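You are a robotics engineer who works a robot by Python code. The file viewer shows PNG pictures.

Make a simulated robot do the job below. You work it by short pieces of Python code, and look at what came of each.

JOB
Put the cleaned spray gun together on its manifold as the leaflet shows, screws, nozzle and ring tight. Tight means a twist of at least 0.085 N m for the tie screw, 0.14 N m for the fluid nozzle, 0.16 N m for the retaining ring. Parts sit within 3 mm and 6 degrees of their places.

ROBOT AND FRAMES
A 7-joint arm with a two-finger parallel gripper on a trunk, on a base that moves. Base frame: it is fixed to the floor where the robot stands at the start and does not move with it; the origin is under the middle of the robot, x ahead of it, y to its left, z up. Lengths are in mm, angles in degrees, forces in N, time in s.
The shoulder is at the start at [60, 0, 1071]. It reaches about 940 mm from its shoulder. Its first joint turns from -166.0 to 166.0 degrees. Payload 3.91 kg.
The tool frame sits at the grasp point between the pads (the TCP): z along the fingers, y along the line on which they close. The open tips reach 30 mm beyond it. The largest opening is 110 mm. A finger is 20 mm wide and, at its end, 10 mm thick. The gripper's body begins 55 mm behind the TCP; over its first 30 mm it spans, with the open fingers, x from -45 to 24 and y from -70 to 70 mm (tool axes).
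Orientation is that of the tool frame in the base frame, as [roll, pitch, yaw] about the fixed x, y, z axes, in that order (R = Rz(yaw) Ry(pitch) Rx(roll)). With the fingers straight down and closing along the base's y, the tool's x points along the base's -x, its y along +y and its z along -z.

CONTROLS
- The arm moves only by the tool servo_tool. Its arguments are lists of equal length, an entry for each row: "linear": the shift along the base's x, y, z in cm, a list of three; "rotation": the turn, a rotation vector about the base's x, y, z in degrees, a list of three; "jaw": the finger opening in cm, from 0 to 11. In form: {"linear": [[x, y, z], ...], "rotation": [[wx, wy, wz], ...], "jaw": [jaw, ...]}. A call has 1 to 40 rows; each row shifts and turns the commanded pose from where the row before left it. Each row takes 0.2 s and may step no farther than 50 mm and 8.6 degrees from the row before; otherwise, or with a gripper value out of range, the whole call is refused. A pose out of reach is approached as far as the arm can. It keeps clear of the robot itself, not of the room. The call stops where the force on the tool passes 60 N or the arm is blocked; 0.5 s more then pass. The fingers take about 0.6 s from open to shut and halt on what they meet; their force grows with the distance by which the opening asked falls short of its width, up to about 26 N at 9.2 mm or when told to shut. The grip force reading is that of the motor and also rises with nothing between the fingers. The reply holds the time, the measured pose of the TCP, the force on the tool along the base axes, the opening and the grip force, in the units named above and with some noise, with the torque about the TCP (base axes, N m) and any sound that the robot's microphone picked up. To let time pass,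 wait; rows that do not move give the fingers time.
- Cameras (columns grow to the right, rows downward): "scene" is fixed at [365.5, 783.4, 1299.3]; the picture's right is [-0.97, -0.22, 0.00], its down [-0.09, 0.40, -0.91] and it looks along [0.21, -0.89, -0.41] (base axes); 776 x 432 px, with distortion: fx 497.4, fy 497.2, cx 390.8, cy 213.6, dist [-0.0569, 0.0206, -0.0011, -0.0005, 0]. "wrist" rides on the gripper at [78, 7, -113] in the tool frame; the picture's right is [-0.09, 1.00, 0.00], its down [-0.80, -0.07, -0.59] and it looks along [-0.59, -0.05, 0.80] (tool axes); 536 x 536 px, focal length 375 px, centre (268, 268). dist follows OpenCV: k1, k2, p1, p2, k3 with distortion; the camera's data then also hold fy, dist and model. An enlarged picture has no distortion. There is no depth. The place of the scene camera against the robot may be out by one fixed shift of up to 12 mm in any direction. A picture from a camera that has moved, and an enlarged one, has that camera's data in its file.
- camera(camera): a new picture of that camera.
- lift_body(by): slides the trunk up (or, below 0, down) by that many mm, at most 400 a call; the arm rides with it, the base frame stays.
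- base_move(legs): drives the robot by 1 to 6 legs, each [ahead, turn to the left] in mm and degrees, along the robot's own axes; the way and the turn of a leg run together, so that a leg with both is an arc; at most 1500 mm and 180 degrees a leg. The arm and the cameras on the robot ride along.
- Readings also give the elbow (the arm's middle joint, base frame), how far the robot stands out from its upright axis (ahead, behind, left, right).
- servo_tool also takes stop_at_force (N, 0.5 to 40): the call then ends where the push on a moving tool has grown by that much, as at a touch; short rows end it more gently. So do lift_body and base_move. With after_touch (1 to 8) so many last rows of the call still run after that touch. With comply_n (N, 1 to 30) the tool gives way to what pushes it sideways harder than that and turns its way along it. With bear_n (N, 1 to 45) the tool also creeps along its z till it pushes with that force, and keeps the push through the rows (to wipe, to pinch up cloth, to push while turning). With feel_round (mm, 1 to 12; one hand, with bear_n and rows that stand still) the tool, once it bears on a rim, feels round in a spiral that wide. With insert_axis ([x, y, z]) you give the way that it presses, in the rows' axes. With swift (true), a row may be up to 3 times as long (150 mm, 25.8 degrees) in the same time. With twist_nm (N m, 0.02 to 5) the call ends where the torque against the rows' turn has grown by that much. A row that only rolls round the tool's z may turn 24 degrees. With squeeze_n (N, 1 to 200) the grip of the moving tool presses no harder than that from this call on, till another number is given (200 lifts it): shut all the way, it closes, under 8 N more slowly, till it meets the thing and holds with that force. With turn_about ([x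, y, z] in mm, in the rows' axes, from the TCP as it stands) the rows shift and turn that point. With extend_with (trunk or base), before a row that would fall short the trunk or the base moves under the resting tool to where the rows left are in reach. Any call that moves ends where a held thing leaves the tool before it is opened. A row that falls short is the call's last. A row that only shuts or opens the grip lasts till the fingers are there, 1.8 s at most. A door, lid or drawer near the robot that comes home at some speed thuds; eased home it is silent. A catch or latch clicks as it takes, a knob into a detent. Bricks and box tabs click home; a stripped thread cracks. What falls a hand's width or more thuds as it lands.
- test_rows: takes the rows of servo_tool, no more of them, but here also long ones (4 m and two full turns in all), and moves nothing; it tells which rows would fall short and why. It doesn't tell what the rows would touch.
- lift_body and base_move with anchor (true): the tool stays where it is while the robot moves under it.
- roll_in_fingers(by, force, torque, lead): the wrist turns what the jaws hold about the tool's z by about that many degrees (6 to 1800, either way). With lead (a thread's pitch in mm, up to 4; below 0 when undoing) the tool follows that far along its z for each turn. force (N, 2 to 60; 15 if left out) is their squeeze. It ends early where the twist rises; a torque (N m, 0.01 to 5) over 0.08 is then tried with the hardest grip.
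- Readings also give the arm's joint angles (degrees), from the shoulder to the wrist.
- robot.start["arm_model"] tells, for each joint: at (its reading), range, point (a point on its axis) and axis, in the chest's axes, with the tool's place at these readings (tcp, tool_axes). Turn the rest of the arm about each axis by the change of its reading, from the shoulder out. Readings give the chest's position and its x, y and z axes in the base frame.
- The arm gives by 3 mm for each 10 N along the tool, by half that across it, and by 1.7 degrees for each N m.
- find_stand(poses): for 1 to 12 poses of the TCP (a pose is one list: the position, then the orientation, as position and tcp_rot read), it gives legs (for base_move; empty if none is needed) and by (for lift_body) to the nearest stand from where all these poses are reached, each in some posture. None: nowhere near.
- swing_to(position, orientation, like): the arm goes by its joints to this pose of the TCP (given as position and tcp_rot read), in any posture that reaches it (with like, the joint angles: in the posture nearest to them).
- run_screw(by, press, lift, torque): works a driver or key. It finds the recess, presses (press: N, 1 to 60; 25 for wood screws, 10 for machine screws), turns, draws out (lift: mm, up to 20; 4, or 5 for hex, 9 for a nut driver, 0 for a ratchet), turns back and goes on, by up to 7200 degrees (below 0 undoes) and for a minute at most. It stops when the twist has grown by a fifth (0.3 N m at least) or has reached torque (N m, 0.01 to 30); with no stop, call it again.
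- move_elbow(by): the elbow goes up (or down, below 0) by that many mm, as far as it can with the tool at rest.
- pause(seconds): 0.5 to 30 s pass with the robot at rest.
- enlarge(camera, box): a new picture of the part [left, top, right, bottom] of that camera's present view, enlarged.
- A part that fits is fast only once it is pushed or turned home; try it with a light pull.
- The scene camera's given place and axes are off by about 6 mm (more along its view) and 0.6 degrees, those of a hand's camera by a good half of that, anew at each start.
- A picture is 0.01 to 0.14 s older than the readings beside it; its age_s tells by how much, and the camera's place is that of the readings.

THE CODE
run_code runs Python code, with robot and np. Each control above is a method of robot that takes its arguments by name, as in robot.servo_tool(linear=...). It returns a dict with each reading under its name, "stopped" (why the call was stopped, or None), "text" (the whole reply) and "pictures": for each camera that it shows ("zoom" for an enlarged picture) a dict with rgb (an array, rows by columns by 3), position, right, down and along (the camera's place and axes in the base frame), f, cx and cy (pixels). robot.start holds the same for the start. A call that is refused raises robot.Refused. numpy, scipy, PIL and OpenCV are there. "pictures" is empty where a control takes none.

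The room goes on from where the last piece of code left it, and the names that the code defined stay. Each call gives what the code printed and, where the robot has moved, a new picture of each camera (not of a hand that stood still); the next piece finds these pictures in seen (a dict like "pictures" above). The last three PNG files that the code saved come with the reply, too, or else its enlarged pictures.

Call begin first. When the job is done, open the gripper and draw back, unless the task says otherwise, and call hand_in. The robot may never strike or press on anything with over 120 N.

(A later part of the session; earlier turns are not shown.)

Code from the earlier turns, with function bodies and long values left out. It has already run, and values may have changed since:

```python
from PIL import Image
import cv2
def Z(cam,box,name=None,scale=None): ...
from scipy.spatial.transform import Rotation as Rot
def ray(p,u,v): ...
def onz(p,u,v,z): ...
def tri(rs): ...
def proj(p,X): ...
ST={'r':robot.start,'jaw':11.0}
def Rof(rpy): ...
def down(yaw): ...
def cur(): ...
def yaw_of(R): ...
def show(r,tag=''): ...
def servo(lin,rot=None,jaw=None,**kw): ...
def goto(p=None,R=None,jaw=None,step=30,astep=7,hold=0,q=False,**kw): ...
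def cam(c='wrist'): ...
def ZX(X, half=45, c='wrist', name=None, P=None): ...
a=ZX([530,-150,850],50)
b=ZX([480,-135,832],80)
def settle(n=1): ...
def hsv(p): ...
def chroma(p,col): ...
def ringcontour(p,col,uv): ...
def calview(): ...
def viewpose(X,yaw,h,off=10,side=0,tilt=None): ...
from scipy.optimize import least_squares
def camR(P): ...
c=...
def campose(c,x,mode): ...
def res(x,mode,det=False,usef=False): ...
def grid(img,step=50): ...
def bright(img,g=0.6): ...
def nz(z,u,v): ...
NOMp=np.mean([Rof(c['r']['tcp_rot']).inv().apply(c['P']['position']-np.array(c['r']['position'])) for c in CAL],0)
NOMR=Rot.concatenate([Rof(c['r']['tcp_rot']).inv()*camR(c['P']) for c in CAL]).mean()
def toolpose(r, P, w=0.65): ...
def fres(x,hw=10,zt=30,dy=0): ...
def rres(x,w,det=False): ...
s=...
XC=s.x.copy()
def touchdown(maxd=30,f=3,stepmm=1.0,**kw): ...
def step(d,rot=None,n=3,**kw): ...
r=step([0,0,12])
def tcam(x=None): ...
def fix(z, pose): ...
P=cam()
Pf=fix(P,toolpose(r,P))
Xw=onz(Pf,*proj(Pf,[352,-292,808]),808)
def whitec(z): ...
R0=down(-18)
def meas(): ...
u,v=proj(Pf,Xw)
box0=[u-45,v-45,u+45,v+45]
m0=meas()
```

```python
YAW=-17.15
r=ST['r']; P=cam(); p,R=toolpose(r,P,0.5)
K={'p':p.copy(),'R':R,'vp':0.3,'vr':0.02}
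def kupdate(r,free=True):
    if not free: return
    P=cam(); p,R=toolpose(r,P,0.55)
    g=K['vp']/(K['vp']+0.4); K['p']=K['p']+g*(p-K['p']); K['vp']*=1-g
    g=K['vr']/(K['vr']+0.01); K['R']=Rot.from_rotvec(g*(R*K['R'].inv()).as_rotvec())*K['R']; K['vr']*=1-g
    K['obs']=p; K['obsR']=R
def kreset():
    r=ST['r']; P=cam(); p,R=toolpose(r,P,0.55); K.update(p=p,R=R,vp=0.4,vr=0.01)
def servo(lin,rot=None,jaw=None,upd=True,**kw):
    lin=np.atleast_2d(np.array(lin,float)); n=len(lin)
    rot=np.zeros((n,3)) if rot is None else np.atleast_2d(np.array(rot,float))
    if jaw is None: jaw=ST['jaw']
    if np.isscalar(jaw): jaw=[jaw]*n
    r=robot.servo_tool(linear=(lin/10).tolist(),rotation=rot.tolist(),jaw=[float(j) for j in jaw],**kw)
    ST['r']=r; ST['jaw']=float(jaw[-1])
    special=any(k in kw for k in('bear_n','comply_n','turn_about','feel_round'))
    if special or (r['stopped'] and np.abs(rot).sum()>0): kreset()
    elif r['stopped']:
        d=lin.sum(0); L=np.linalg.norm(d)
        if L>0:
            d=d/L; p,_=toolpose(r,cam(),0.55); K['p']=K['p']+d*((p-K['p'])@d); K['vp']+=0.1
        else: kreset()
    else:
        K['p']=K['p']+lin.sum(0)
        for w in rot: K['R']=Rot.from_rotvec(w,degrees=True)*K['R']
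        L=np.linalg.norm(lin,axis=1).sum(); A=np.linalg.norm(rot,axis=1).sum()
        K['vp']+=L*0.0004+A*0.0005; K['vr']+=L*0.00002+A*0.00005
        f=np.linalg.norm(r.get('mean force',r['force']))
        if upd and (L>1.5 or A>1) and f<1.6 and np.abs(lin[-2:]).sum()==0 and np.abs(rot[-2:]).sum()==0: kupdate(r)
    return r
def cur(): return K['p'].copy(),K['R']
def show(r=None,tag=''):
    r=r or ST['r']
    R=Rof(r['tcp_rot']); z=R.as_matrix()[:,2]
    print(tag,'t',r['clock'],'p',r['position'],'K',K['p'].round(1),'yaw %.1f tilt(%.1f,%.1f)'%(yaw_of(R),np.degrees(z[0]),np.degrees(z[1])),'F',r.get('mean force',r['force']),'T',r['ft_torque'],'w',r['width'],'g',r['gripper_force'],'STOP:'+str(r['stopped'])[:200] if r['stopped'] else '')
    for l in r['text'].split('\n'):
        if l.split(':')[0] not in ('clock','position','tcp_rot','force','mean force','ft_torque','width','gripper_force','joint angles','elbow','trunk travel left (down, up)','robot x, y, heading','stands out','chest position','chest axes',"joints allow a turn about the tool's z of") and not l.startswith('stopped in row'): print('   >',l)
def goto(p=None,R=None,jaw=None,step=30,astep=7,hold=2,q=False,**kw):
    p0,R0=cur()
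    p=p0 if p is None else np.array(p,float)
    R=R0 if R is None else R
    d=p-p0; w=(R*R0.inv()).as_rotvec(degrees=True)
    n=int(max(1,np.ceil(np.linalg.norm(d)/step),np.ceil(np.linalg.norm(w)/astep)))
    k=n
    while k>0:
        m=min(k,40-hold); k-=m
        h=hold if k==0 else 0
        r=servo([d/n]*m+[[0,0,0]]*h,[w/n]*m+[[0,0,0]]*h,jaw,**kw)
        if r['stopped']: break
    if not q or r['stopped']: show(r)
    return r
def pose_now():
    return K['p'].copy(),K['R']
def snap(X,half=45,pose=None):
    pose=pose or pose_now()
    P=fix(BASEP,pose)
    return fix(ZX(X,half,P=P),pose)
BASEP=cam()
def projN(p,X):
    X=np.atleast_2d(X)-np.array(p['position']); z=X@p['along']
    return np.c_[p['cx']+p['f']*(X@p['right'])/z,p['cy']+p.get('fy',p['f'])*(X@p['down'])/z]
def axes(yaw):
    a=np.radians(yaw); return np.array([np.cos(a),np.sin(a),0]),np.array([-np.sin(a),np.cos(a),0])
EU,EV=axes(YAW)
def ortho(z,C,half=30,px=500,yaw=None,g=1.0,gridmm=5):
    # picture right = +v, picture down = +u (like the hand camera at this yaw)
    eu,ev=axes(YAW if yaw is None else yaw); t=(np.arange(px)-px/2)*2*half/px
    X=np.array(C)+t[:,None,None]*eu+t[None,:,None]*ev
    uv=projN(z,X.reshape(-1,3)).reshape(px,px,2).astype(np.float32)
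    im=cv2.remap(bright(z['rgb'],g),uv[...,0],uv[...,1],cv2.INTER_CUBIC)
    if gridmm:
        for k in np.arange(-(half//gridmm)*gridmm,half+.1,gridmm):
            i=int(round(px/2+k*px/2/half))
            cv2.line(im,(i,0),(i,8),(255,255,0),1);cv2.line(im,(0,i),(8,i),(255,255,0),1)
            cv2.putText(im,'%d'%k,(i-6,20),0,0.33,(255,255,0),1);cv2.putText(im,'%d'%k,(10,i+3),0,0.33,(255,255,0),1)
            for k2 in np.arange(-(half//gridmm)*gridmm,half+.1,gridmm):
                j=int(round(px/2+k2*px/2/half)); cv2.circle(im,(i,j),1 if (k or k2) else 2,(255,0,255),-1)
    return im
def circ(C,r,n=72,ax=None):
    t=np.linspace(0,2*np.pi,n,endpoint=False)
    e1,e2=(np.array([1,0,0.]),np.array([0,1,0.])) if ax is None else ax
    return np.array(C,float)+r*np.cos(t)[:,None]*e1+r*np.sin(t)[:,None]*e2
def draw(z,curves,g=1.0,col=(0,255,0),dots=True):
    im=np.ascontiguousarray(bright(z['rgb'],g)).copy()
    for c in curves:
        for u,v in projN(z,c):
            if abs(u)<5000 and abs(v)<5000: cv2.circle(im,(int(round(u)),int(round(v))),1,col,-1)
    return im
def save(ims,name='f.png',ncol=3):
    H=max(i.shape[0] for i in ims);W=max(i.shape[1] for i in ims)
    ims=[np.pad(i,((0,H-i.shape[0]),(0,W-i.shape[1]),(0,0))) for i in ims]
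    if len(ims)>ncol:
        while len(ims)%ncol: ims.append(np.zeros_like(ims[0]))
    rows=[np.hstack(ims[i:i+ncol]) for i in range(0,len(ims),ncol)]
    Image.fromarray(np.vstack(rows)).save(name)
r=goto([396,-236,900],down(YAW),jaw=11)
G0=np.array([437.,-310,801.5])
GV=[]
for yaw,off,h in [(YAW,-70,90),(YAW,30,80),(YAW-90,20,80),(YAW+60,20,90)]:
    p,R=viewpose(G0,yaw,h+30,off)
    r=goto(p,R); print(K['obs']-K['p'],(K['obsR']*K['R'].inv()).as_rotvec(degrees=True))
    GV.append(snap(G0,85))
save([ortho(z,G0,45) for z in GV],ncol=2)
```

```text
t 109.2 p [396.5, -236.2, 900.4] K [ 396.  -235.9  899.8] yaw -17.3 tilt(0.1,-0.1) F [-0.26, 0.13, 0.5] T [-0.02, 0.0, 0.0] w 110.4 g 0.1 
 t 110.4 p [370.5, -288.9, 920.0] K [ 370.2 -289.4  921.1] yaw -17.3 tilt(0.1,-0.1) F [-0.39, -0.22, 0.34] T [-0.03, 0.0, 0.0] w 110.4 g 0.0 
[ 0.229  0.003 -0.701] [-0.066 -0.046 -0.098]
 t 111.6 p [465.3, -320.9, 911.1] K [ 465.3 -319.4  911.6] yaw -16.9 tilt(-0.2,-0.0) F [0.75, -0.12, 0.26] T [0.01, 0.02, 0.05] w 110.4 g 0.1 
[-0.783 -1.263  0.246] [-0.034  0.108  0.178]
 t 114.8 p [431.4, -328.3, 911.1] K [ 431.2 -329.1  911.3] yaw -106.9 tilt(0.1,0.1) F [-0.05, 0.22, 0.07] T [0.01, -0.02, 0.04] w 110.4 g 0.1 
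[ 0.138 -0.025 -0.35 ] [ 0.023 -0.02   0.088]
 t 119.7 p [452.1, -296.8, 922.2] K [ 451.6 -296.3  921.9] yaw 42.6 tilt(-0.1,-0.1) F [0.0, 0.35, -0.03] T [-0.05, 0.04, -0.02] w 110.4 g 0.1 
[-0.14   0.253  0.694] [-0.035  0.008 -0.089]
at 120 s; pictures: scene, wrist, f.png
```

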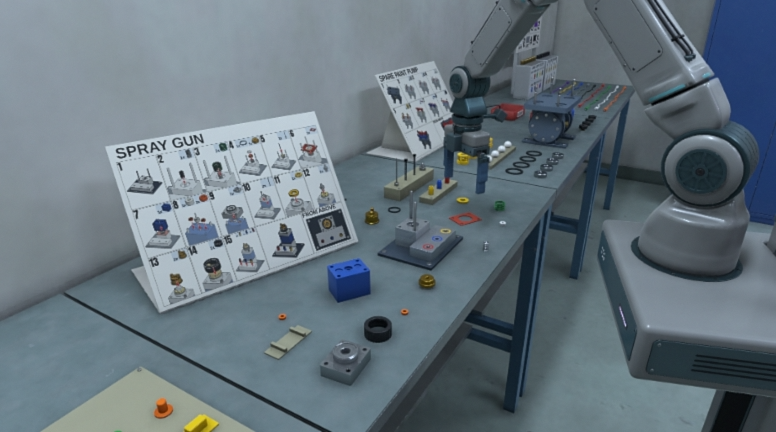

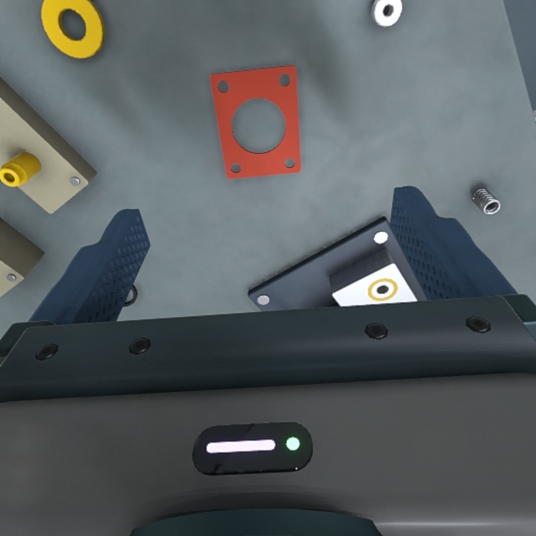

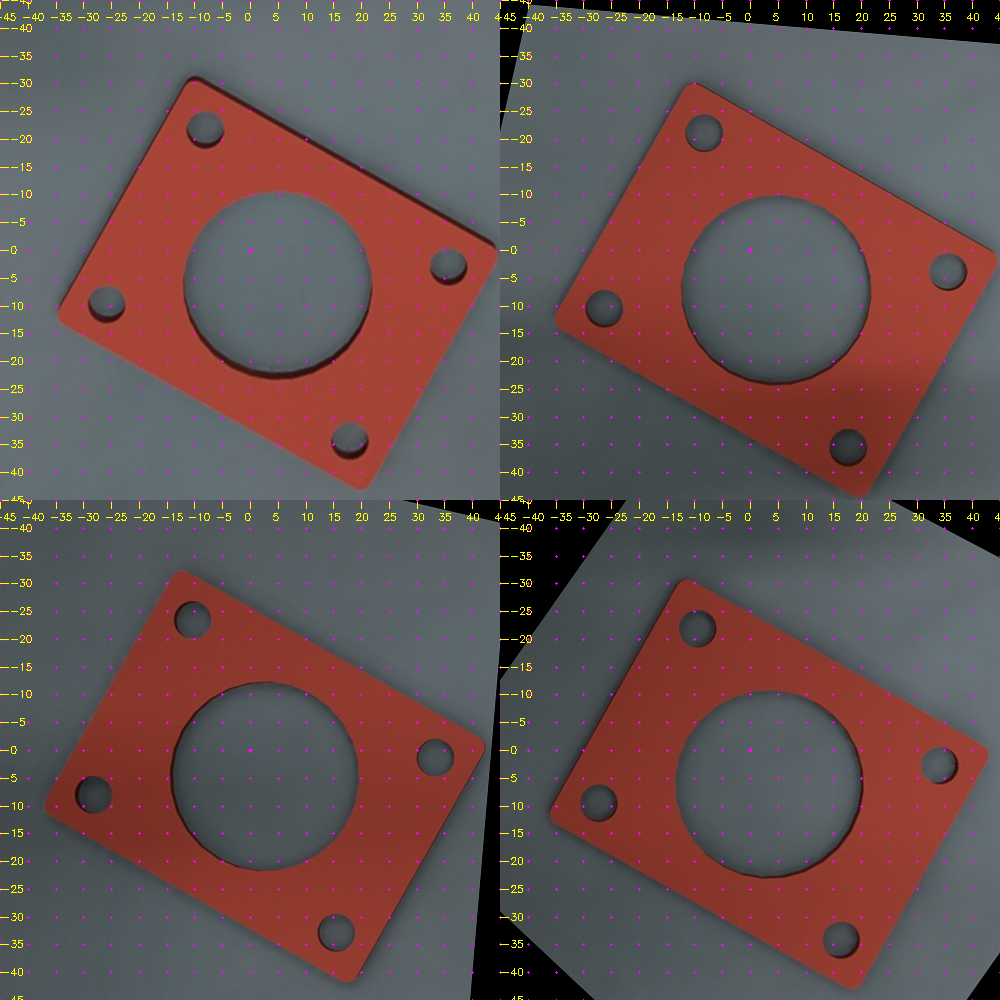

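```python
from scipy.ndimage import map_coordinates
def fitcirc(X):
    X=X[:,:2];w=np.ones(len(X),bool)
    for it in range(4):
        A=np.c_[2*X[w],np.ones(w.sum())]; s=np.linalg.lstsq(A,(X[w]**2).sum(1),rcond=None)[0]
        r=np.sqrt(s[2]+s[0]**2+s[1]**2); e=np.linalg.norm(X-s[:2],axis=1)-r
        w=np.abs(e)<max(2.5*1.48*np.median(np.abs(e)),0.05)
    return s[:2],r,e[w].std(),w
def gask_edges(z,C,r,span):
    a=cv2.GaussianBlur(z['rgb'].astype(np.float32),(0,0),0.7); c=a[...,0]-a[...,1]
    pts=[];rr=np.arange(r+span,max(r-span,0.5),-0.05)
    for t in np.linspace(0,2*np.pi,48,endpoint=False):
        X=np.array(C)+rr[:,None]*np.array([np.cos(t),np.sin(t),0]); uv=projN(z,X)
        if uv.min()<2 or uv.max()>533: continue
        s=map_coordinates(c,[uv[:,1],uv[:,0]],order=1); top=np.median(s[:10])
        if top<35: continue
        k=np.nonzero(s<0.66*top)[0]
        if len(k) and k[0]>3: pts.append(uv[k[0]])
    return np.array(pts)
def back(z,uv,zz):
    uv=np.atleast_2d(uv); d=z['along']+((uv[:,0]-z['cx'])/z['f'])[:,None]*z['right']+((uv[:,1]-z['cy'])/z['f'])[:,None]*z['down']
    return z['position']+d*((zz-z['position'][2])/d[:,2])[:,None]
GC=G0+EU*6+EV*3.5
GH=[np.array(h) for h in [(-27.6,-12.7),(-3.2,30.9),(3.6,-30.8),(28.3,12.8)]]
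CAL2=[]
def gview():
    r=ST['r']; P=cam(); pose=(CM['p'].copy(),CM['R'])
    u,v=proj(fix(BASEP,pose),GC); dist=np.linalg.norm(fix(BASEP,pose)['position']-GC)
    z=snap(GC,min(110,375*44/dist),pose); rec={'r':r,'P':P,'pose':pose,'c':{},'z':z}
    uv=gask_edges(z,GC,17,4.5)
    if len(uv)<25: print('miss');return
    c,rad,sd,w=fitcirc(back(z,uv,801.5)); C=np.r_[c,801.5]
    uv=gask_edges(z,C,17,2); c,rad,sd,w=fitcirc(back(z,uv,801.5)); C=np.r_[c,801.5]
    rec['c'][0]=(uv[w]-[z['cx'],z['cy']])/z['f']
    for i,h in enumerate(GH):
        uv=gask_edges(z,C+EU*h[0]+EV*h[1],3.3,1.8)
        if len(uv)>30:
            c2,r2,sd2,w=fitcirc(back(z,uv,801.5))
            if sd2<0.15 and abs(r2-3.3)<0.4: rec['c'][i+1]=(uv[w]-[z['cx'],z['cy']])/z['f']
    CAL2.append(rec); print(round(yaw_of(pose[1])),pose[0].round(1),(C-GC).round(2),round(rad,2),round(sd,3),list(rec['c']),(toolpose(r,P,0.55)[0]-pose[0]).round(1))
CM={'p':K['p'].copy(),'R':K['R']}
def cgoto(p,R):
    K['p']=CM['p'].copy();K['R']=CM['R']
    r=goto(p,R,q=True,hold=3,upd=False); assert not r['stopped']
    CM['p']=np.array(p,float);CM['R']=R
cgoto(GC+[0,0,140],down(100))
for yaw in (100,60,20,-20,-60,-100,-140):
    cgoto(GC+[0,0,140],down(yaw)); gview()
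for yaw in (-140,-110,-80,-50,-20,10,40,70,100):
    cgoto(GC+[0,0,60],down(yaw)); gview()
```

```text
100 [ 443.8 -308.4  941.5] [-0.2   0.55  0.  ] 16.94 0.035 [0, 1, 2, 3, 4] [0.6 0.2 0.6]
60 [ 443.8 -308.4  941.5] [-0.5   0.51  0.  ] 16.96 0.041 [0, 1, 2, 3, 4] [ 0.2 -1.1 -0.4]
20 [ 443.8 -308.4  941.5] [ 0.26 -0.35  0.  ] 16.96 0.039 [0, 1, 2, 3, 4] [-1.3 -0.3  1.5]
-20 [ 443.8 -308.4  941.5] [-0.08 -0.39  0.  ] 16.94 0.042 [0, 1, 2, 3, 4] [-0.9  0.9  0.1]
-60 [ 443.8 -308.4  941.5] [-0.93  0.49  0.  ] 16.96 0.043 [0, 1, 2, 3, 4] [-0.2 -0.1  1.3]
-100 [ 443.8 -308.4  941.5] [-0.23  0.39  0.  ] 16.95 0.041 [0, 1, 2, 3, 4] [-0.2  0.1  1.2]
-140 [ 443.8 -308.4  941.5] [-0.28  0.49  0.  ] 16.96 0.04 [0, 1, 2, 3, 4] [-0.9 -0.1  1.5]
-140 [ 443.8 -308.4  861.5] [-0.39  0.37  0.  ] 16.99 0.04 [0, 1, 2, 3, 4] [-0.2  0.3 -0.2]
-110 [ 443.8 -308.4  861.5] [-0.85  0.02  0.  ] 16.94 0.044 [0, 1, 2, 3, 4] [0.2 0.3 0.4]
-80 [ 443.8 -308.4  861.5] [-0.89  0.41  0.  ] 16.91 0.041 [0, 1, 2, 3, 4] [0.2 0.8 0.4]
-50 [ 443.8 -308.4  861.5] [0.05 0.15 0.  ] 16.96 0.044 [0, 1, 2, 3, 4] [-0.4 -0.5  0.1]
-20 [ 443.8 -308.4  861.5] [0.13 0.1  0.  ] 16.96 0.045 [0, 1, 2, 3, 4] [-0.8 -0.  -1. ]
10 [ 443.8 -308.4  861.5] [0.32 0.1  0.  ] 16.96 0.038 [0, 1, 2, 3, 4] [-0.4  0.6 -0.5]
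40 [ 443.8 -308.4  861.5] [0.55 0.2  0.  ] 16.99 0.037 [0, 1, 2, 3, 4] [-0.8 -0.2  0.1]
70 [ 443.8 -308.4  861.5] [0.31 0.67 0.  ] 16.99 0.044 [0, 1, 2, 3, 4] [-0.9 -0.  -0. ]
100 [ 443.8 -308.4  861.5] [0.11 0.97 0.  ] 17.02 0.04 [0, 1, 2, 3, 4] [-0.5 -0.2 -0.2]
at 149 s; pictures: scene, wrist, 326_zoom.png, 329_zoom.png, 332_zoom.png
```

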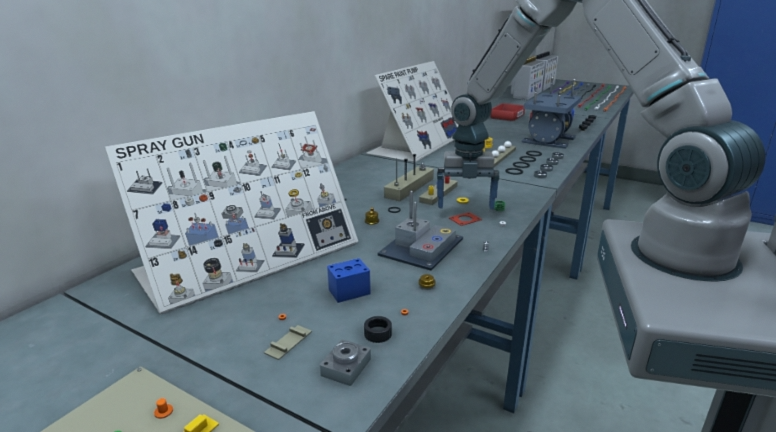

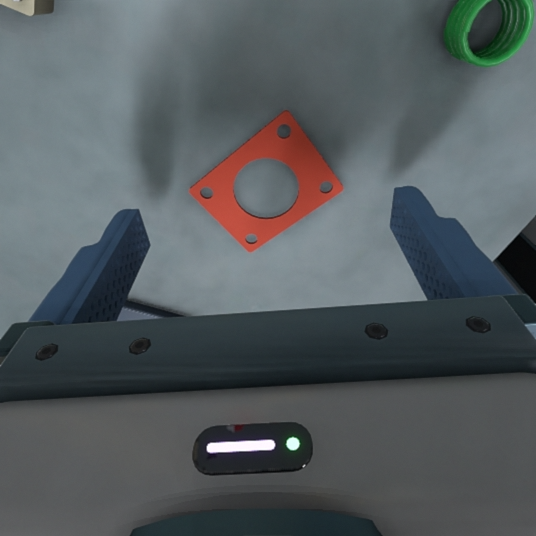

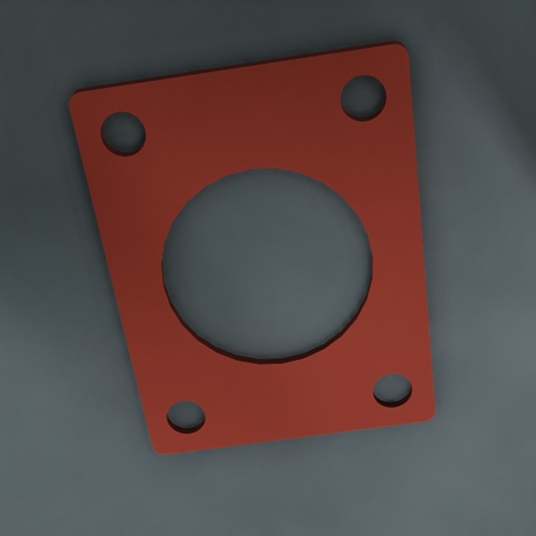

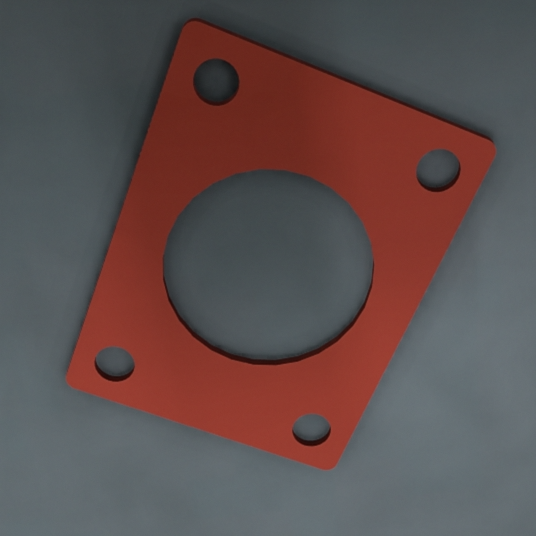

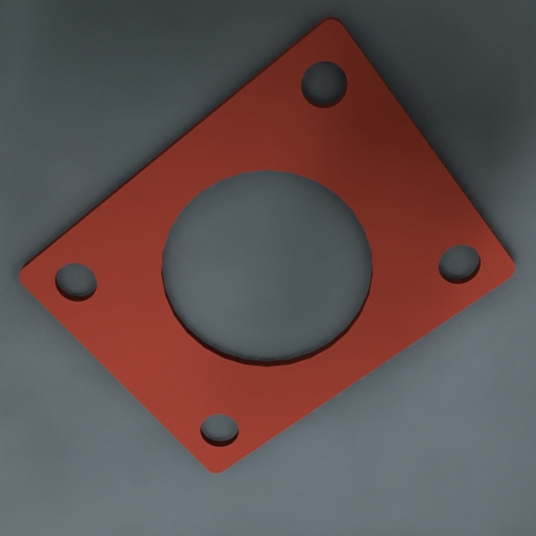

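```python
for yaw,h,off,side,t in [(60,110,30,0,None),(YAW,120,-70,0,None),(YAW,110,30,0,None),(YAW,110,0,40,None),(YAW,110,0,-40,None),(YAW,110,0,0,[0,20,0]),(YAW,110,0,0,[0,-20,0]),(YAW,110,0,0,[20,0,0]),(YAW,120,0,0,[-15,0,0]),(YAW-90,110,20,0,None),(YAW,200,0,0,None),(YAW,70,0,0,None),(YAW,45,0,0,None),(YAW,70,0,0,None)]:
    p,R=viewpose(GC,yaw,h,off,side,t)
    cgoto(p,R); gview()
def gres(x,data,det=False,w=0.15):
    out=[];D=[]
    a=np.radians(x[9]); ea=np.array([np.cos(a),np.sin(a)]); eb=np.array([-np.sin(a),np.cos(a)])
    cens=[x[6:8]]+[x[6:8]+sa*x[10]*ea+sb*x[11]*eb for sa,sb in SG]
    for c in data:
        p,R=c['pose']; p2,R2=toolpose(c['r'],c['P'],0.55); p=p+w*(p2-p)
        o=p+R.apply(NOMp+x[:3]);Rc=R*NOMR*Rot.from_rotvec(x[3:6],degrees=True); dd=[]
        for i,k in c['c'].items():
            d=Rc.apply(np.c_[k*(1+x[14]),np.ones(len(k))]); X=o+d*((x[8]-o[2])/d[:,2])[:,None]
            e=np.linalg.norm(X[:,:2]-cens[i],axis=1)-x[12+(i>0)]
            out.append(e/np.sqrt(len(e)))
            if det: dd.append(fitcirc(X)[0]-cens[i])
        if det: D.append(np.mean(dd,0))
    return np.array(D) if det else np.concatenate(out)
hs=[EU[:2]*h[0]+EV[:2]*h[1] for h in GH]
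ea=hs[1]-hs[0]; a0=np.degrees(np.arctan2(ea[1],ea[0])); ea/=np.linalg.norm(ea); eb=np.array([-ea[1],ea[0]])
SG=[(np.sign(h@ea),np.sign(h@eb)) for h in hs]; print(SG,a0)
g0=np.r_[XC[:6],GC[:2],801.5,a0,25,18,17,3.3,0]
for pf in (1000,1):
  for w in (0,0.3,1):
    s=least_squares(lambda x:np.r_[gres(x,CAL2,w=w),x[14]*pf*10],g0); print(pf,w,round(s.cost,2),s.x)
s=least_squares(lambda x:np.r_[gres(x,CAL2),x[14]*10000],g0); print(gres(s.x,CAL2,True).round(2).T)
```

```text
60 [ 458.8 -282.4  911.5] [-0.34  0.35  0.  ] 16.98 0.033 [0, 1, 2, 3, 4] [-0.4 -0.3  0.7]
-17 [ 376.9 -287.8  921.5] [-0.2   0.32  0.  ] 16.96 0.05 [0, 1, 2, 3, 4] [ 0.9  0.1 -0.1]
-17 [ 472.4 -317.3  911.5] [-1.36 -1.27  0.  ] 16.99 0.04 [0, 1, 2, 3, 4] [ 0.9  1.2 -0.5]
-17 [ 432.  -346.6  911.5] [-1.13 -0.59  0.  ] 17.0 0.043 [0, 1, 2, 3, 4] [ 0.2  0.7 -0. ]
-17 [ 455.6 -270.2  911.5] [-0.42 -0.19  0.  ] 16.94 0.048 [0, 1, 2, 3, 4] [-0.7  0.4 -0. ]
-17 [ 479.7 -319.5  904.9] [-0.47 -0.54  0.  ] 17.02 0.028 [0, 1, 2, 3, 4] [0.3 0.6 0.5]
-17 [ 407.8 -297.3  904.9] [-0.27 -0.43  0.  ] 16.98 0.045 [0, 1, 2, 3, 4] [ 0.6 -0.6  0.7]
-17 [ 454.9 -272.5  904.9] [-0.44 -0.49  0.  ] 17.02 0.044 [0, 1, 2, 3, 4] [ 0.1  0.  -1.1]
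-17 [ 434.6 -338.1  917.4] [-1.3  -0.56  0.  ] 16.98 0.034 [0, 1, 2, 3, 4] [ 0.3 -0.1  0. ]
-107 [ 437.9 -327.5  911.5] [-1.73 -0.21  0.  ] 17.03 0.043 [0, 1, 2, 3, 4] [ 0.3  0.9 -1.1]
-17 [ 443.8 -308.4 1001.5] [-1.89 -0.83  0.  ] 17.0 0.043 [0, 1, 2, 3, 4] [0.3 2.  0.2]
-17 [ 443.8 -308.4  871.5] [-0.93 -1.68  0.  ] 17.08 0.041 [0, 1, 2, 3, 4] [ 1.4  0.9 -1.3]
-17 [ 443.8 -308.4  846.5] [-0.92 -1.61  0.  ] 17.1 0.051 [0, 1, 2, 3, 4] [ 1.4  1.6 -1.4]
-17 [ 443.8 -308.4  871.5] [-1.09 -1.3   0.  ] 17.01 0.039 [0, 1, 2, 3, 4] [-0.1  1.6 -0.4]
[(np.float64(-1.0), np.float64(1.0)), (np.float64(1.0), np.float64(1.0)), (np.float64(-1.0), np.float64(-1.0)), (np.float64(1.0), np.float64(-1.0))] 43.61718254247568
1000 0 19.11 [   3.88     2.049   -5.859   -0.283   -0.099    0.442  443.292 -308.25   801.431   42.998   25.06    18.043   16.971    3.415   -0.   ]
1000 0.3 12.3 [   3.425    1.683   -5.881   -0.196   -0.019    0.382  443.262 -308.19   801.658   43.09    25.015   18.007   16.936    3.395   -0.   ]
1000 1 19.26 [   2.346    0.781   -5.898    0.011    0.181    0.235  443.194 -308.049  802.165   43.316   24.908   17.923   16.864    3.394   -0.   ]
1 0 19.1 [   4.143    2.073   -6.485   -0.241   -0.099    0.441  443.291 -308.25   801.428   42.999   25.064   18.046   16.974    3.416   -0.003]
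1 0.3 12.2 [   4.252    1.754   -7.862   -0.064   -0.019    0.38   443.26  -308.192  801.648   43.092   25.028   18.017   16.945    3.396   -0.01 ]
1 1 18.59 [   4.51     0.954  -11.151    0.357    0.18     0.23   443.19  -308.055  802.143   43.32    24.94    17.949   16.886    3.397   -0.026]
[[-0.11 -0.39  0.52  0.51  0.03  0.7   0.29  0.7   0.28  0.12  0.69  0.33  0.27  0.32  0.04  0.05 -0.58  0.33 -0.54 -0.23 -0.28  0.15  0.45  0.07 -0.62 -0.48 -0.9
  -0.43 -0.57 -0.75]
 [ 0.38  0.44 -0.09 -0.02  0.42 -0.01 -0.19  0.02 -0.04  0.72  0.45  0.55  0.47  0.17  0.34  0.29  0.5   0.02 -0.5  -0.37  0.39 -0.14 -0.21 -0.   -0.28 -0.4  -0.38
  -1.09 -0.87 -0.64]]
at 175 s; pictures: scene, wrist, 369_zoom.png, 372_zoom.png, 375_zoom.png
```

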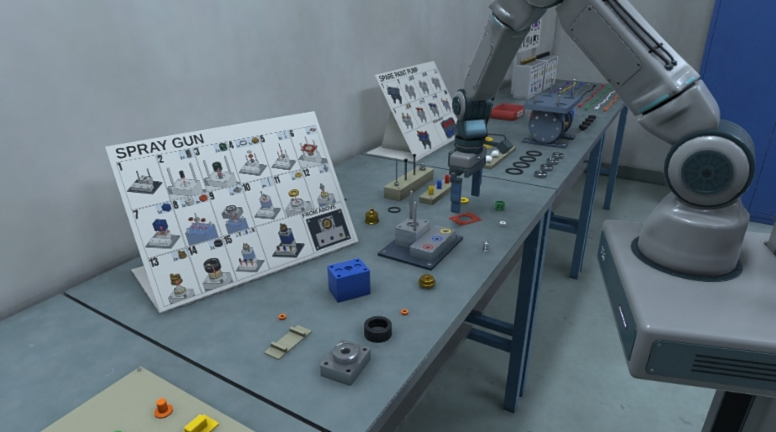

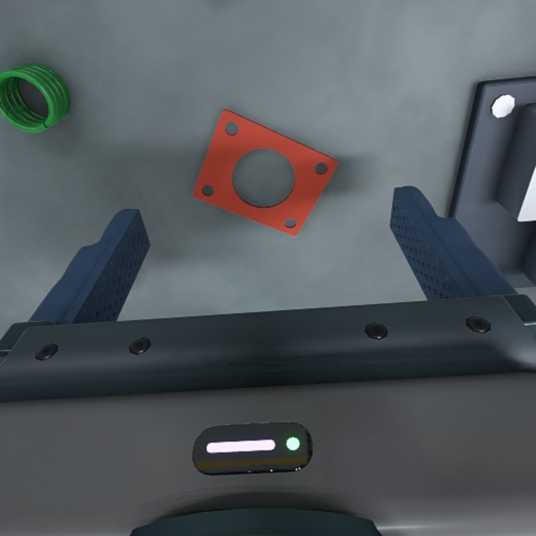

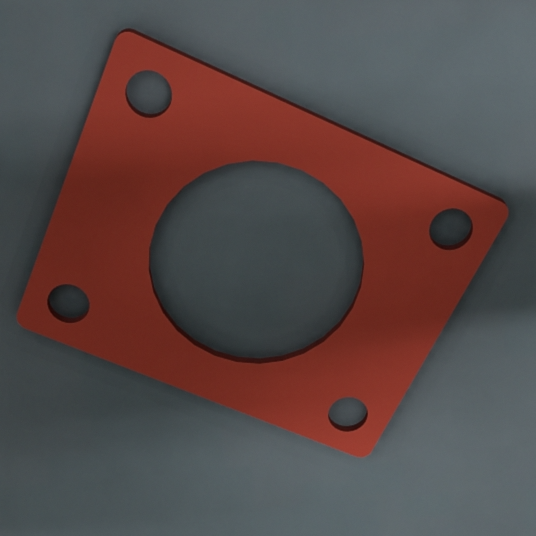

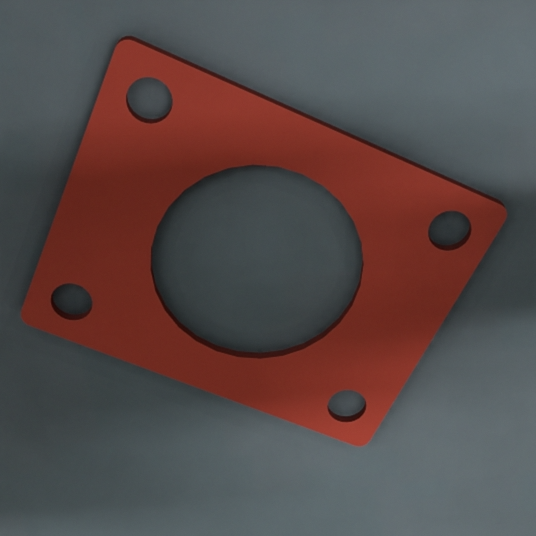

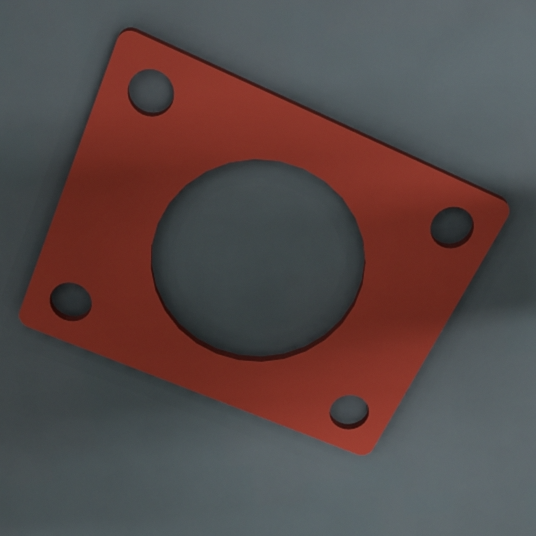

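```python
def jres(x):
    xg=np.r_[x[:14],0]; xr=np.r_[x[:6],x[14:23]]
    return np.r_[gres(xg,CAL2,w=0.4)*0.6,(x[8]-801.5)*10,(x[10]-25)*10,(x[11]-18)*10,rres(xr,0.65)*0.5,4*fres(x,x[23],x[24],x[25]),(x[23]-10)*1,(x[24]-30)*0.3,x[25]*1]
j0=np.r_[g0[:14],XC[6:15],10,29,0.3]
s=least_squares(jres,j0); XJ=s.x; print(s.cost,XJ,fres(XJ,*XJ[23:26]))
Xold=XC.copy(); XC=XJ[:6].copy()
for X in ([0,0,30],[0,0,60],[0,0,120]):
    for x in (Xold,XC):
        pc,Rc=tcam(x); q=Rc.inv().apply(np.array(X)-pc); print(X,268+374.8*q[:2]/q[2],q[2])
print(tcam()[0])
```

```text
8.493229008269944 [   3.327    0.377   -5.917   -0.126    0.318    0.047  443.177 -308.322  801.501   43.548   25.004   18.002   16.941    3.401  474.347 -170.274  486.708 -130.28
  499.057  -90.19   831.057   10.877    8.032    9.783   29.19     0.674] [-0.104 -0.035 -0.013  0.161 -0.053  0.098 -0.103 -0.163  0.003 -0.05  -0.006 -0.002]
[0, 0, 30] [266.482 216.247] 169.51562404325776
[0, 0, 30] [266.398 217.117] 169.0064957553432
[0, 0, 60] [266.421 188.19 ] 193.6438395751152
[0, 0, 60] [266.269 188.769] 193.09839500854238
[0, 0, 120] [266.334 148.868] 241.90027063883008
[0, 0, 120] [266.087 149.055] 241.2821935149408
[  81.99     6.918 -119.399]
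at 175 s; pictures: none, as the robot has not moved
```

```python
def kupdate(r,free=True):
    P=cam(); p,R=toolpose(r,P,0.55)
    K['vp']+=0.03
    g=K['vp']/(K['vp']+0.35); K['p']=K['p']+g*(p-K['p']); K['vp']*=1-g
    g=K['vr']/(K['vr']+0.01); K['R']=Rot.from_rotvec(g*(R*K['R'].inv()).as_rotvec())*K['R']; K['vr']*=1-g
    K['obs']=p; K['obsR']=R
K['vp']=0.5
PB=np.array([486.7,-130.27,831.06]); YAW=-np.degrees(np.arctan2(499.057-474.347,170.274-90.19)); EU,EV=axes(YAW); print(YAW)
M0=PB+EU*54; M0[2]=850
goto([444,-308,990],down(YAW),q=True)
MV=[]
for yaw,off,h in [(YAW,-70,130),(YAW,45,130),(YAW-70,20,130)]:
    p,R=viewpose(M0,yaw,h,off); goto(p,R)
    MV.append((snap(M0,75),snap(M0+[0,0,50],110),snap(PB,90)))
save([grid(m[0]['rgb']) for m in MV]+[grid(m[1]['rgb']) for m in MV])
```

```text
-17.14766359355902
 t 178.7 p [471.0, -124.6, 978.0] K [ 471.1 -125.   979. ] yaw -17.0 tilt(0.2,-0.1) F [-0.17, 0.05, 0.34] T [-0.04, -0.01, -0.04] w 110.4 g 0.0 
 t 180.1 p [581.3, -159.6, 980.0] K [ 581.2 -159.2  979.8] yaw -16.9 tilt(-0.1,0.0) F [0.44, -0.05, 0.04] T [0.02, 0.0, 0.0] w 110.4 g 0.1 
 t 182.8 p [540.0, -165.3, 979.8] K [ 539.5 -166.   979.7] yaw -87.0 tilt(-0.0,-0.0) F [-0.47, -0.15, -0.16] T [-0.01, -0.01, 0.02] w 110.4 g 0.1
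at 183 s; pictures: scene, wrist, f.png
```

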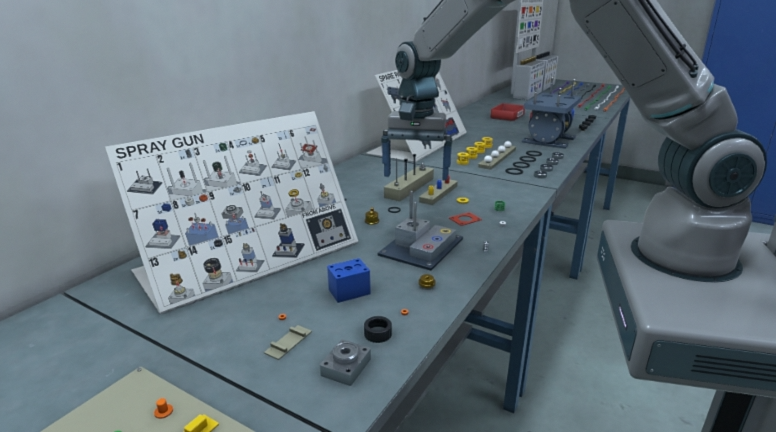

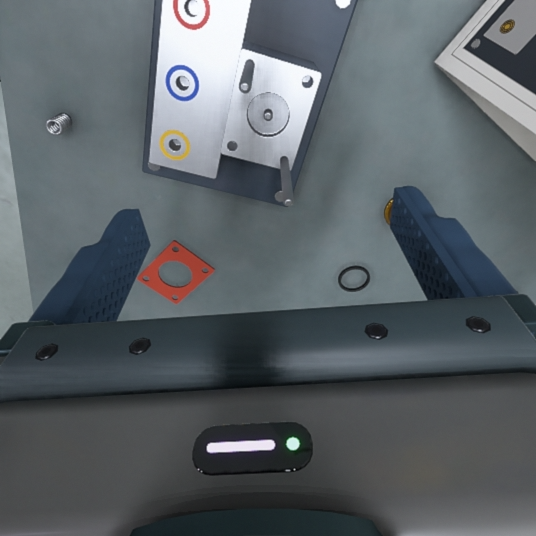

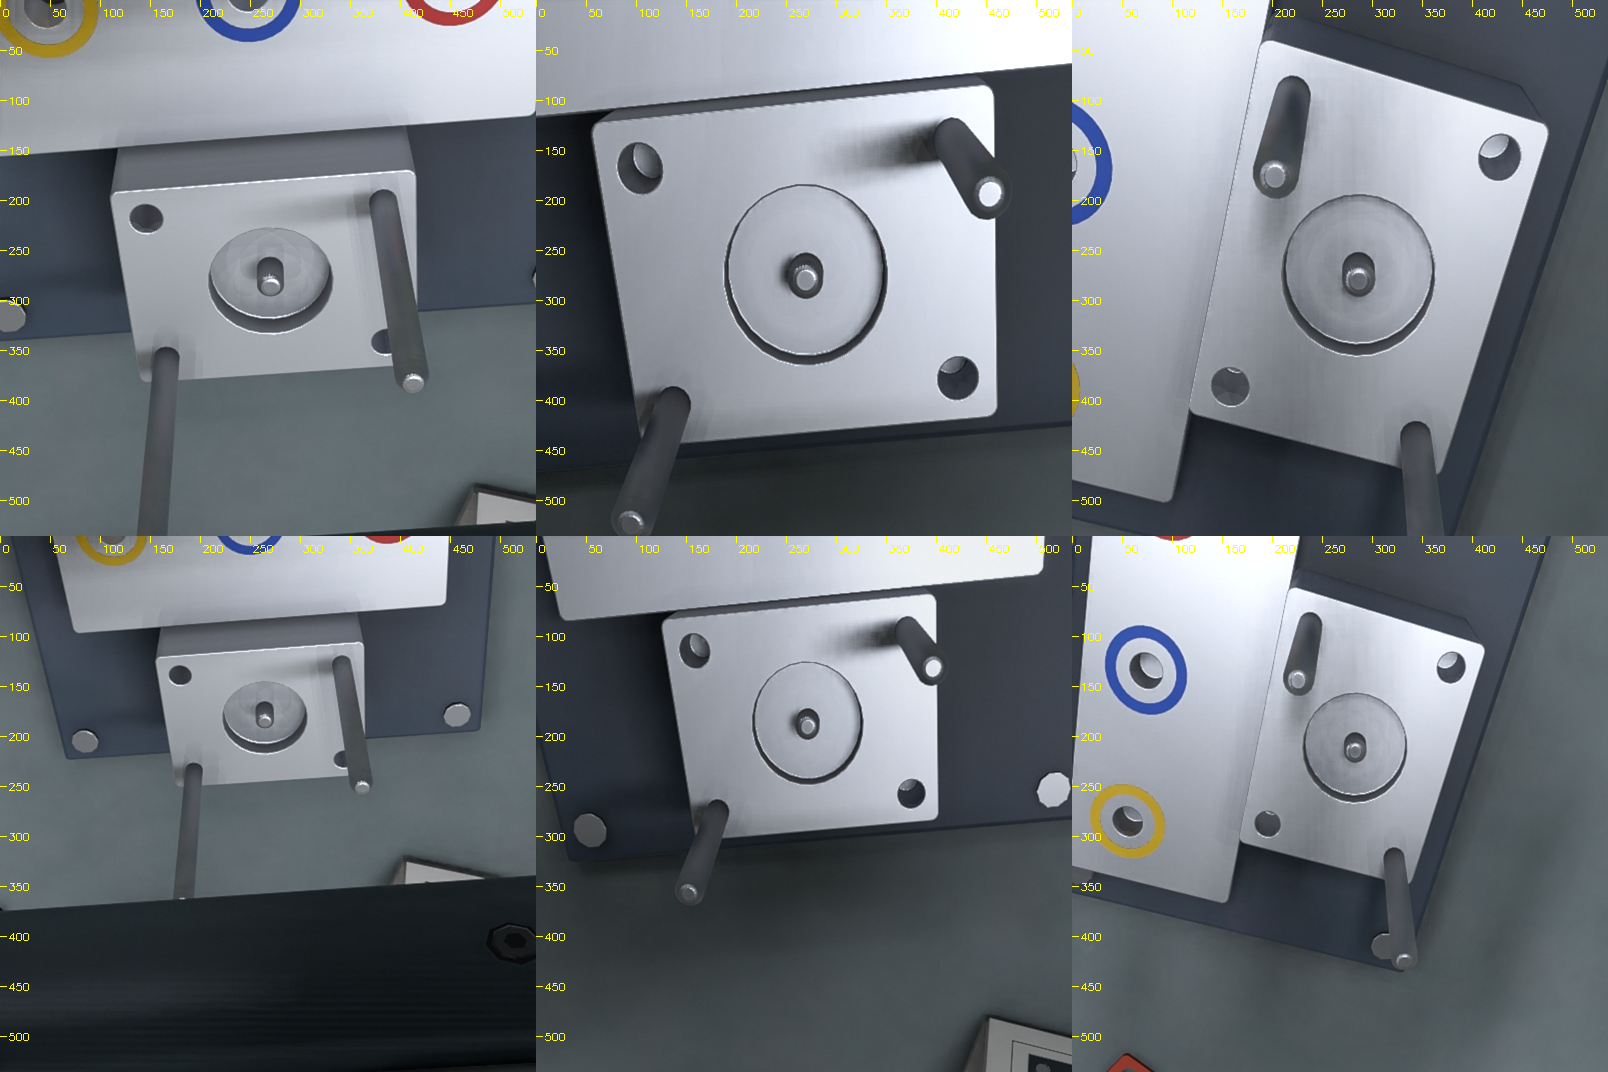

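```python
PORTS={'yellow':PB-42*EV,'blue':PB,'red':PB+42*EV}
def port_edges(z):
    out=[]
    for col,C in PORTS.items():
        uv=projN(z,C)[0]
        if uv.min()<10 or uv.max()>526: continue
        c=chroma(z,col); 
        pts=[[],[]]
        rr=np.arange(5.5,14,0.05)
        for t in np.linspace(0,2*np.pi,60,endpoint=False):
            X=C+rr[:,None]*np.array([np.cos(t),np.sin(t),0]); u=projN(z,X)
            if u.min()<2 or u.max()>533: continue
            s=map_coordinates(c,[u[:,1],u[:,0]],order=1); lo=max(s[:8].mean(),s[-8:].mean()); hi=s.max()
            if hi-lo<25: continue
            k=np.nonzero(s>(hi+min(s[:8].mean(),s[-8:].mean()))/2)[0]
            if abs(rr[k[-1]]-rr[k[0]]-2.9)<0.6: pts[0].append(u[k[-1]]);pts[1].append(u[k[0]])
        if len(pts[0])>25: out.append((C,np.array(pts[0]),np.array(pts[1])))
    return out
def port_shift(z,zprior=0.5):
    E=port_edges(z)
    if not E: return None
    def f(d):
        q=dict(z);q['position']=z['position']+d[:3]; o=[]
        for C,a,b in E:
            o+= [np.linalg.norm(back(q,a,C[2])[:,:2]-C[:2],axis=1)-9.5-d[3],np.linalg.norm(back(q,b,C[2])[:,:2]-C[:2],axis=1)-9.5+d[3]]
        return np.r_[np.concatenate(o),d[2]*zprior]
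    s=least_squares(f,[0,0,0,1.45],loss='soft_l1',f_scale=0.1); return s.x[:3],len(E),np.median(np.abs(s.fun))
def shifted(z,d):
    q=dict(z);q['position']=z['position']+d; return q
MV2=[]
for m in MV:
    d=port_shift(m[2]); print(d); MV2.append([shifted(z,d[0]) for z in m])
def uvz(X,C=None):
    C=PB if C is None else C
    d=np.array(X)-C; return np.array([d@EU,d@EV,X[2]]).round(2)
a,b,c=[m[0] for m in MV2]; a1,b1,c1=[m[1] for m in MV2]
for n,o in [('holeA',[(a,146.5,218),(b,104,168),(c,158,386.5)]),('holeB',[(b,422,378),(c,427.5,157)]),('peg',[(a,271,282),(b,270.5,279),(c,286,280)]),('pinR',[(a,413.5,383),(b,454,193),(c,202,175)]),('pinY',[(b,94,522),(c1,332,424.5)]),('pocket',[(a,271,280),(b,270,274.5),(c,286.5,275)])]:
    X,e=tri([ray(*k) for k in o]); print(n,X,uvz(X),np.round(e,2))
```

```text
(array([ 0.098, -0.065,  0.81 ]), 3, np.float64(0.06433541438045887))
None
Traceback (most recent call last):
  File "code25", line 33, in <module>
    d=port_shift(m[2]); print(d); MV2.append([shifted(z,d[0]) for z in m])
                                                        ~^^^
TypeError: 'NoneType' object is not subscriptable
at 183 s; pictures: none, as the robot has not moved
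```

```python
MV2=[]
for m in MV:
    d=port_shift(m[2]); print(d); MV2.append([shifted(z,d[0] if d else 0) for z in m])
def uvz(X,C=None):
    C=PB if C is None else C
    d=np.array(X)-C; return np.array([d@EU,d@EV,X[2]]).round(2)
a,b,c=[m[0] for m in MV2]; a1,b1,c1=[m[1] for m in MV2]
for n,o in [('holeA',[(a,146.5,218),(b,104,168),(c,158,386.5)]),('holeB',[(b,422,378),(c,427.5,157)]),('peg',[(a,271,282),(b,270.5,279),(c,286,280)]),('pinR',[(a,413.5,383),(b,454,193),(c,202,175)]),('pinY',[(b,94,522),(c1,332,424.5)]),('pocket',[(a,271,280),(b,270,274.5),(c,286.5,275)])]:
    X,e=tri([ray(*k) for k in o]); print(n,X,uvz(X),np.round(e,2))
save([ortho(z,np.r_[(PB+EU*54)[:2],850],36) for z in (a,b,c)])
```

```text
(array([ 0.098, -0.065,  0.81 ]), 3, np.float64(0.06433541438045887))
None
(array([0.665, 0.659, 1.168]), 3, np.float64(0.036304016190643607))
holeA [ 517.695 -166.227  850.277] [ 40.22 -25.22 850.28] [0.19 0.3  0.2 ]
holeB [ 567.105 -129.122  849.956] [ 76.49  24.8  849.96] [0.32 0.32]
peg [ 542.396 -147.693  850.712] [ 58.36  -0.23 850.71] [0.33 0.4  0.33]
pinR [ 532.394 -118.464  914.756] [ 40.18  24.75 914.76] [0.08 0.36 0.43]
pinY [ 552.036 -177.37   913.384] [ 76.32 -25.74 913.38] [0.23 0.23]
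pocket [ 542.279 -147.468  849.702] [ 58.18  -0.05 849.7 ] [0.11 0.26 0.2 ]
at 183 s; pictures: f.png
```

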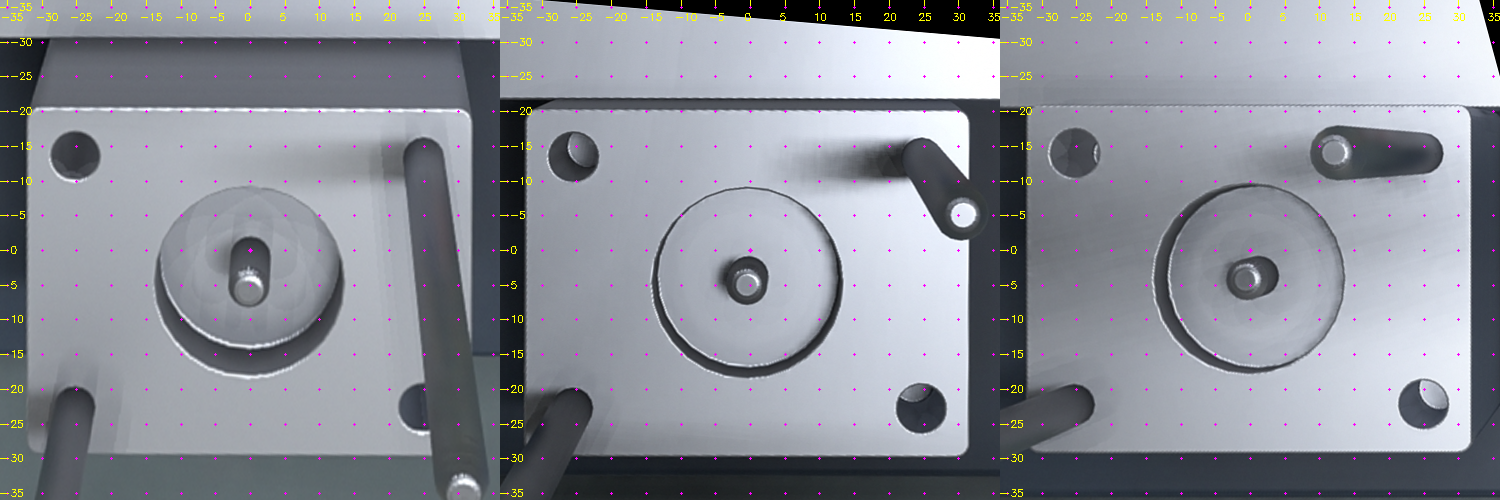

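```python
M=PB+58.2*EU; M[2]=850
def MP(u=0,v=0,z=850): 
    X=M+u*EU+v*EV; X=X.copy(); X[2]=z; return X
SAFE=1000
def travel(p,R=None,safe=None,jaw=None,q=True):
    safe=safe or SAFE
    p0,R0=cur(); R=R or R0
    if p0[2]<safe-1: 
        r=goto([p0[0],p0[1],safe],hold=0,q=True); assert not r['stopped']
    zz=max(safe,p[2])
    r=goto([p[0],p[1],zz],R,jaw=jaw,hold=0 if p[2]<zz else 2,q=True,step=40,astep=8); assert not r['stopped']
    if p[2]<zz: r=goto(p,R,q=True); assert not r['stopped']
    if not q: show(r)
    return r
SV={}
def survey(name,X,size=20,yaw=None,h=110,offs=(40,-70),safe=None):
    yaw=YAW if yaw is None else yaw
    out=[]
    for off in offs:
        p,R=viewpose(X,yaw,h,off)
        travel(p,R,safe=safe or p[2])
        d=np.linalg.norm(fix(BASEP,pose_now())['position']-X)
        out.append(snap(X,max(30,375*size/d)))
    SV[name]=(np.array(X,float),out); return out
travel([420,-160,980],down(YAW),safe=980)
ims=[]
for n,X,sz in [('sspring',[378,-161,810],22),('white',[352,-292,804],18),('green',[360,-385,810],25),('washer',[455,-417,803],25)]:
    o=survey(n,X,sz,h=120,offs=(25,-70)); ims+=[grid(z['rgb']) for z in o]
save(ims[:4],'f.png',2);save(ims[4:],'g.png',2)
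```

```text
at 196 s; pictures: scene, wrist, f.png, g.png
```

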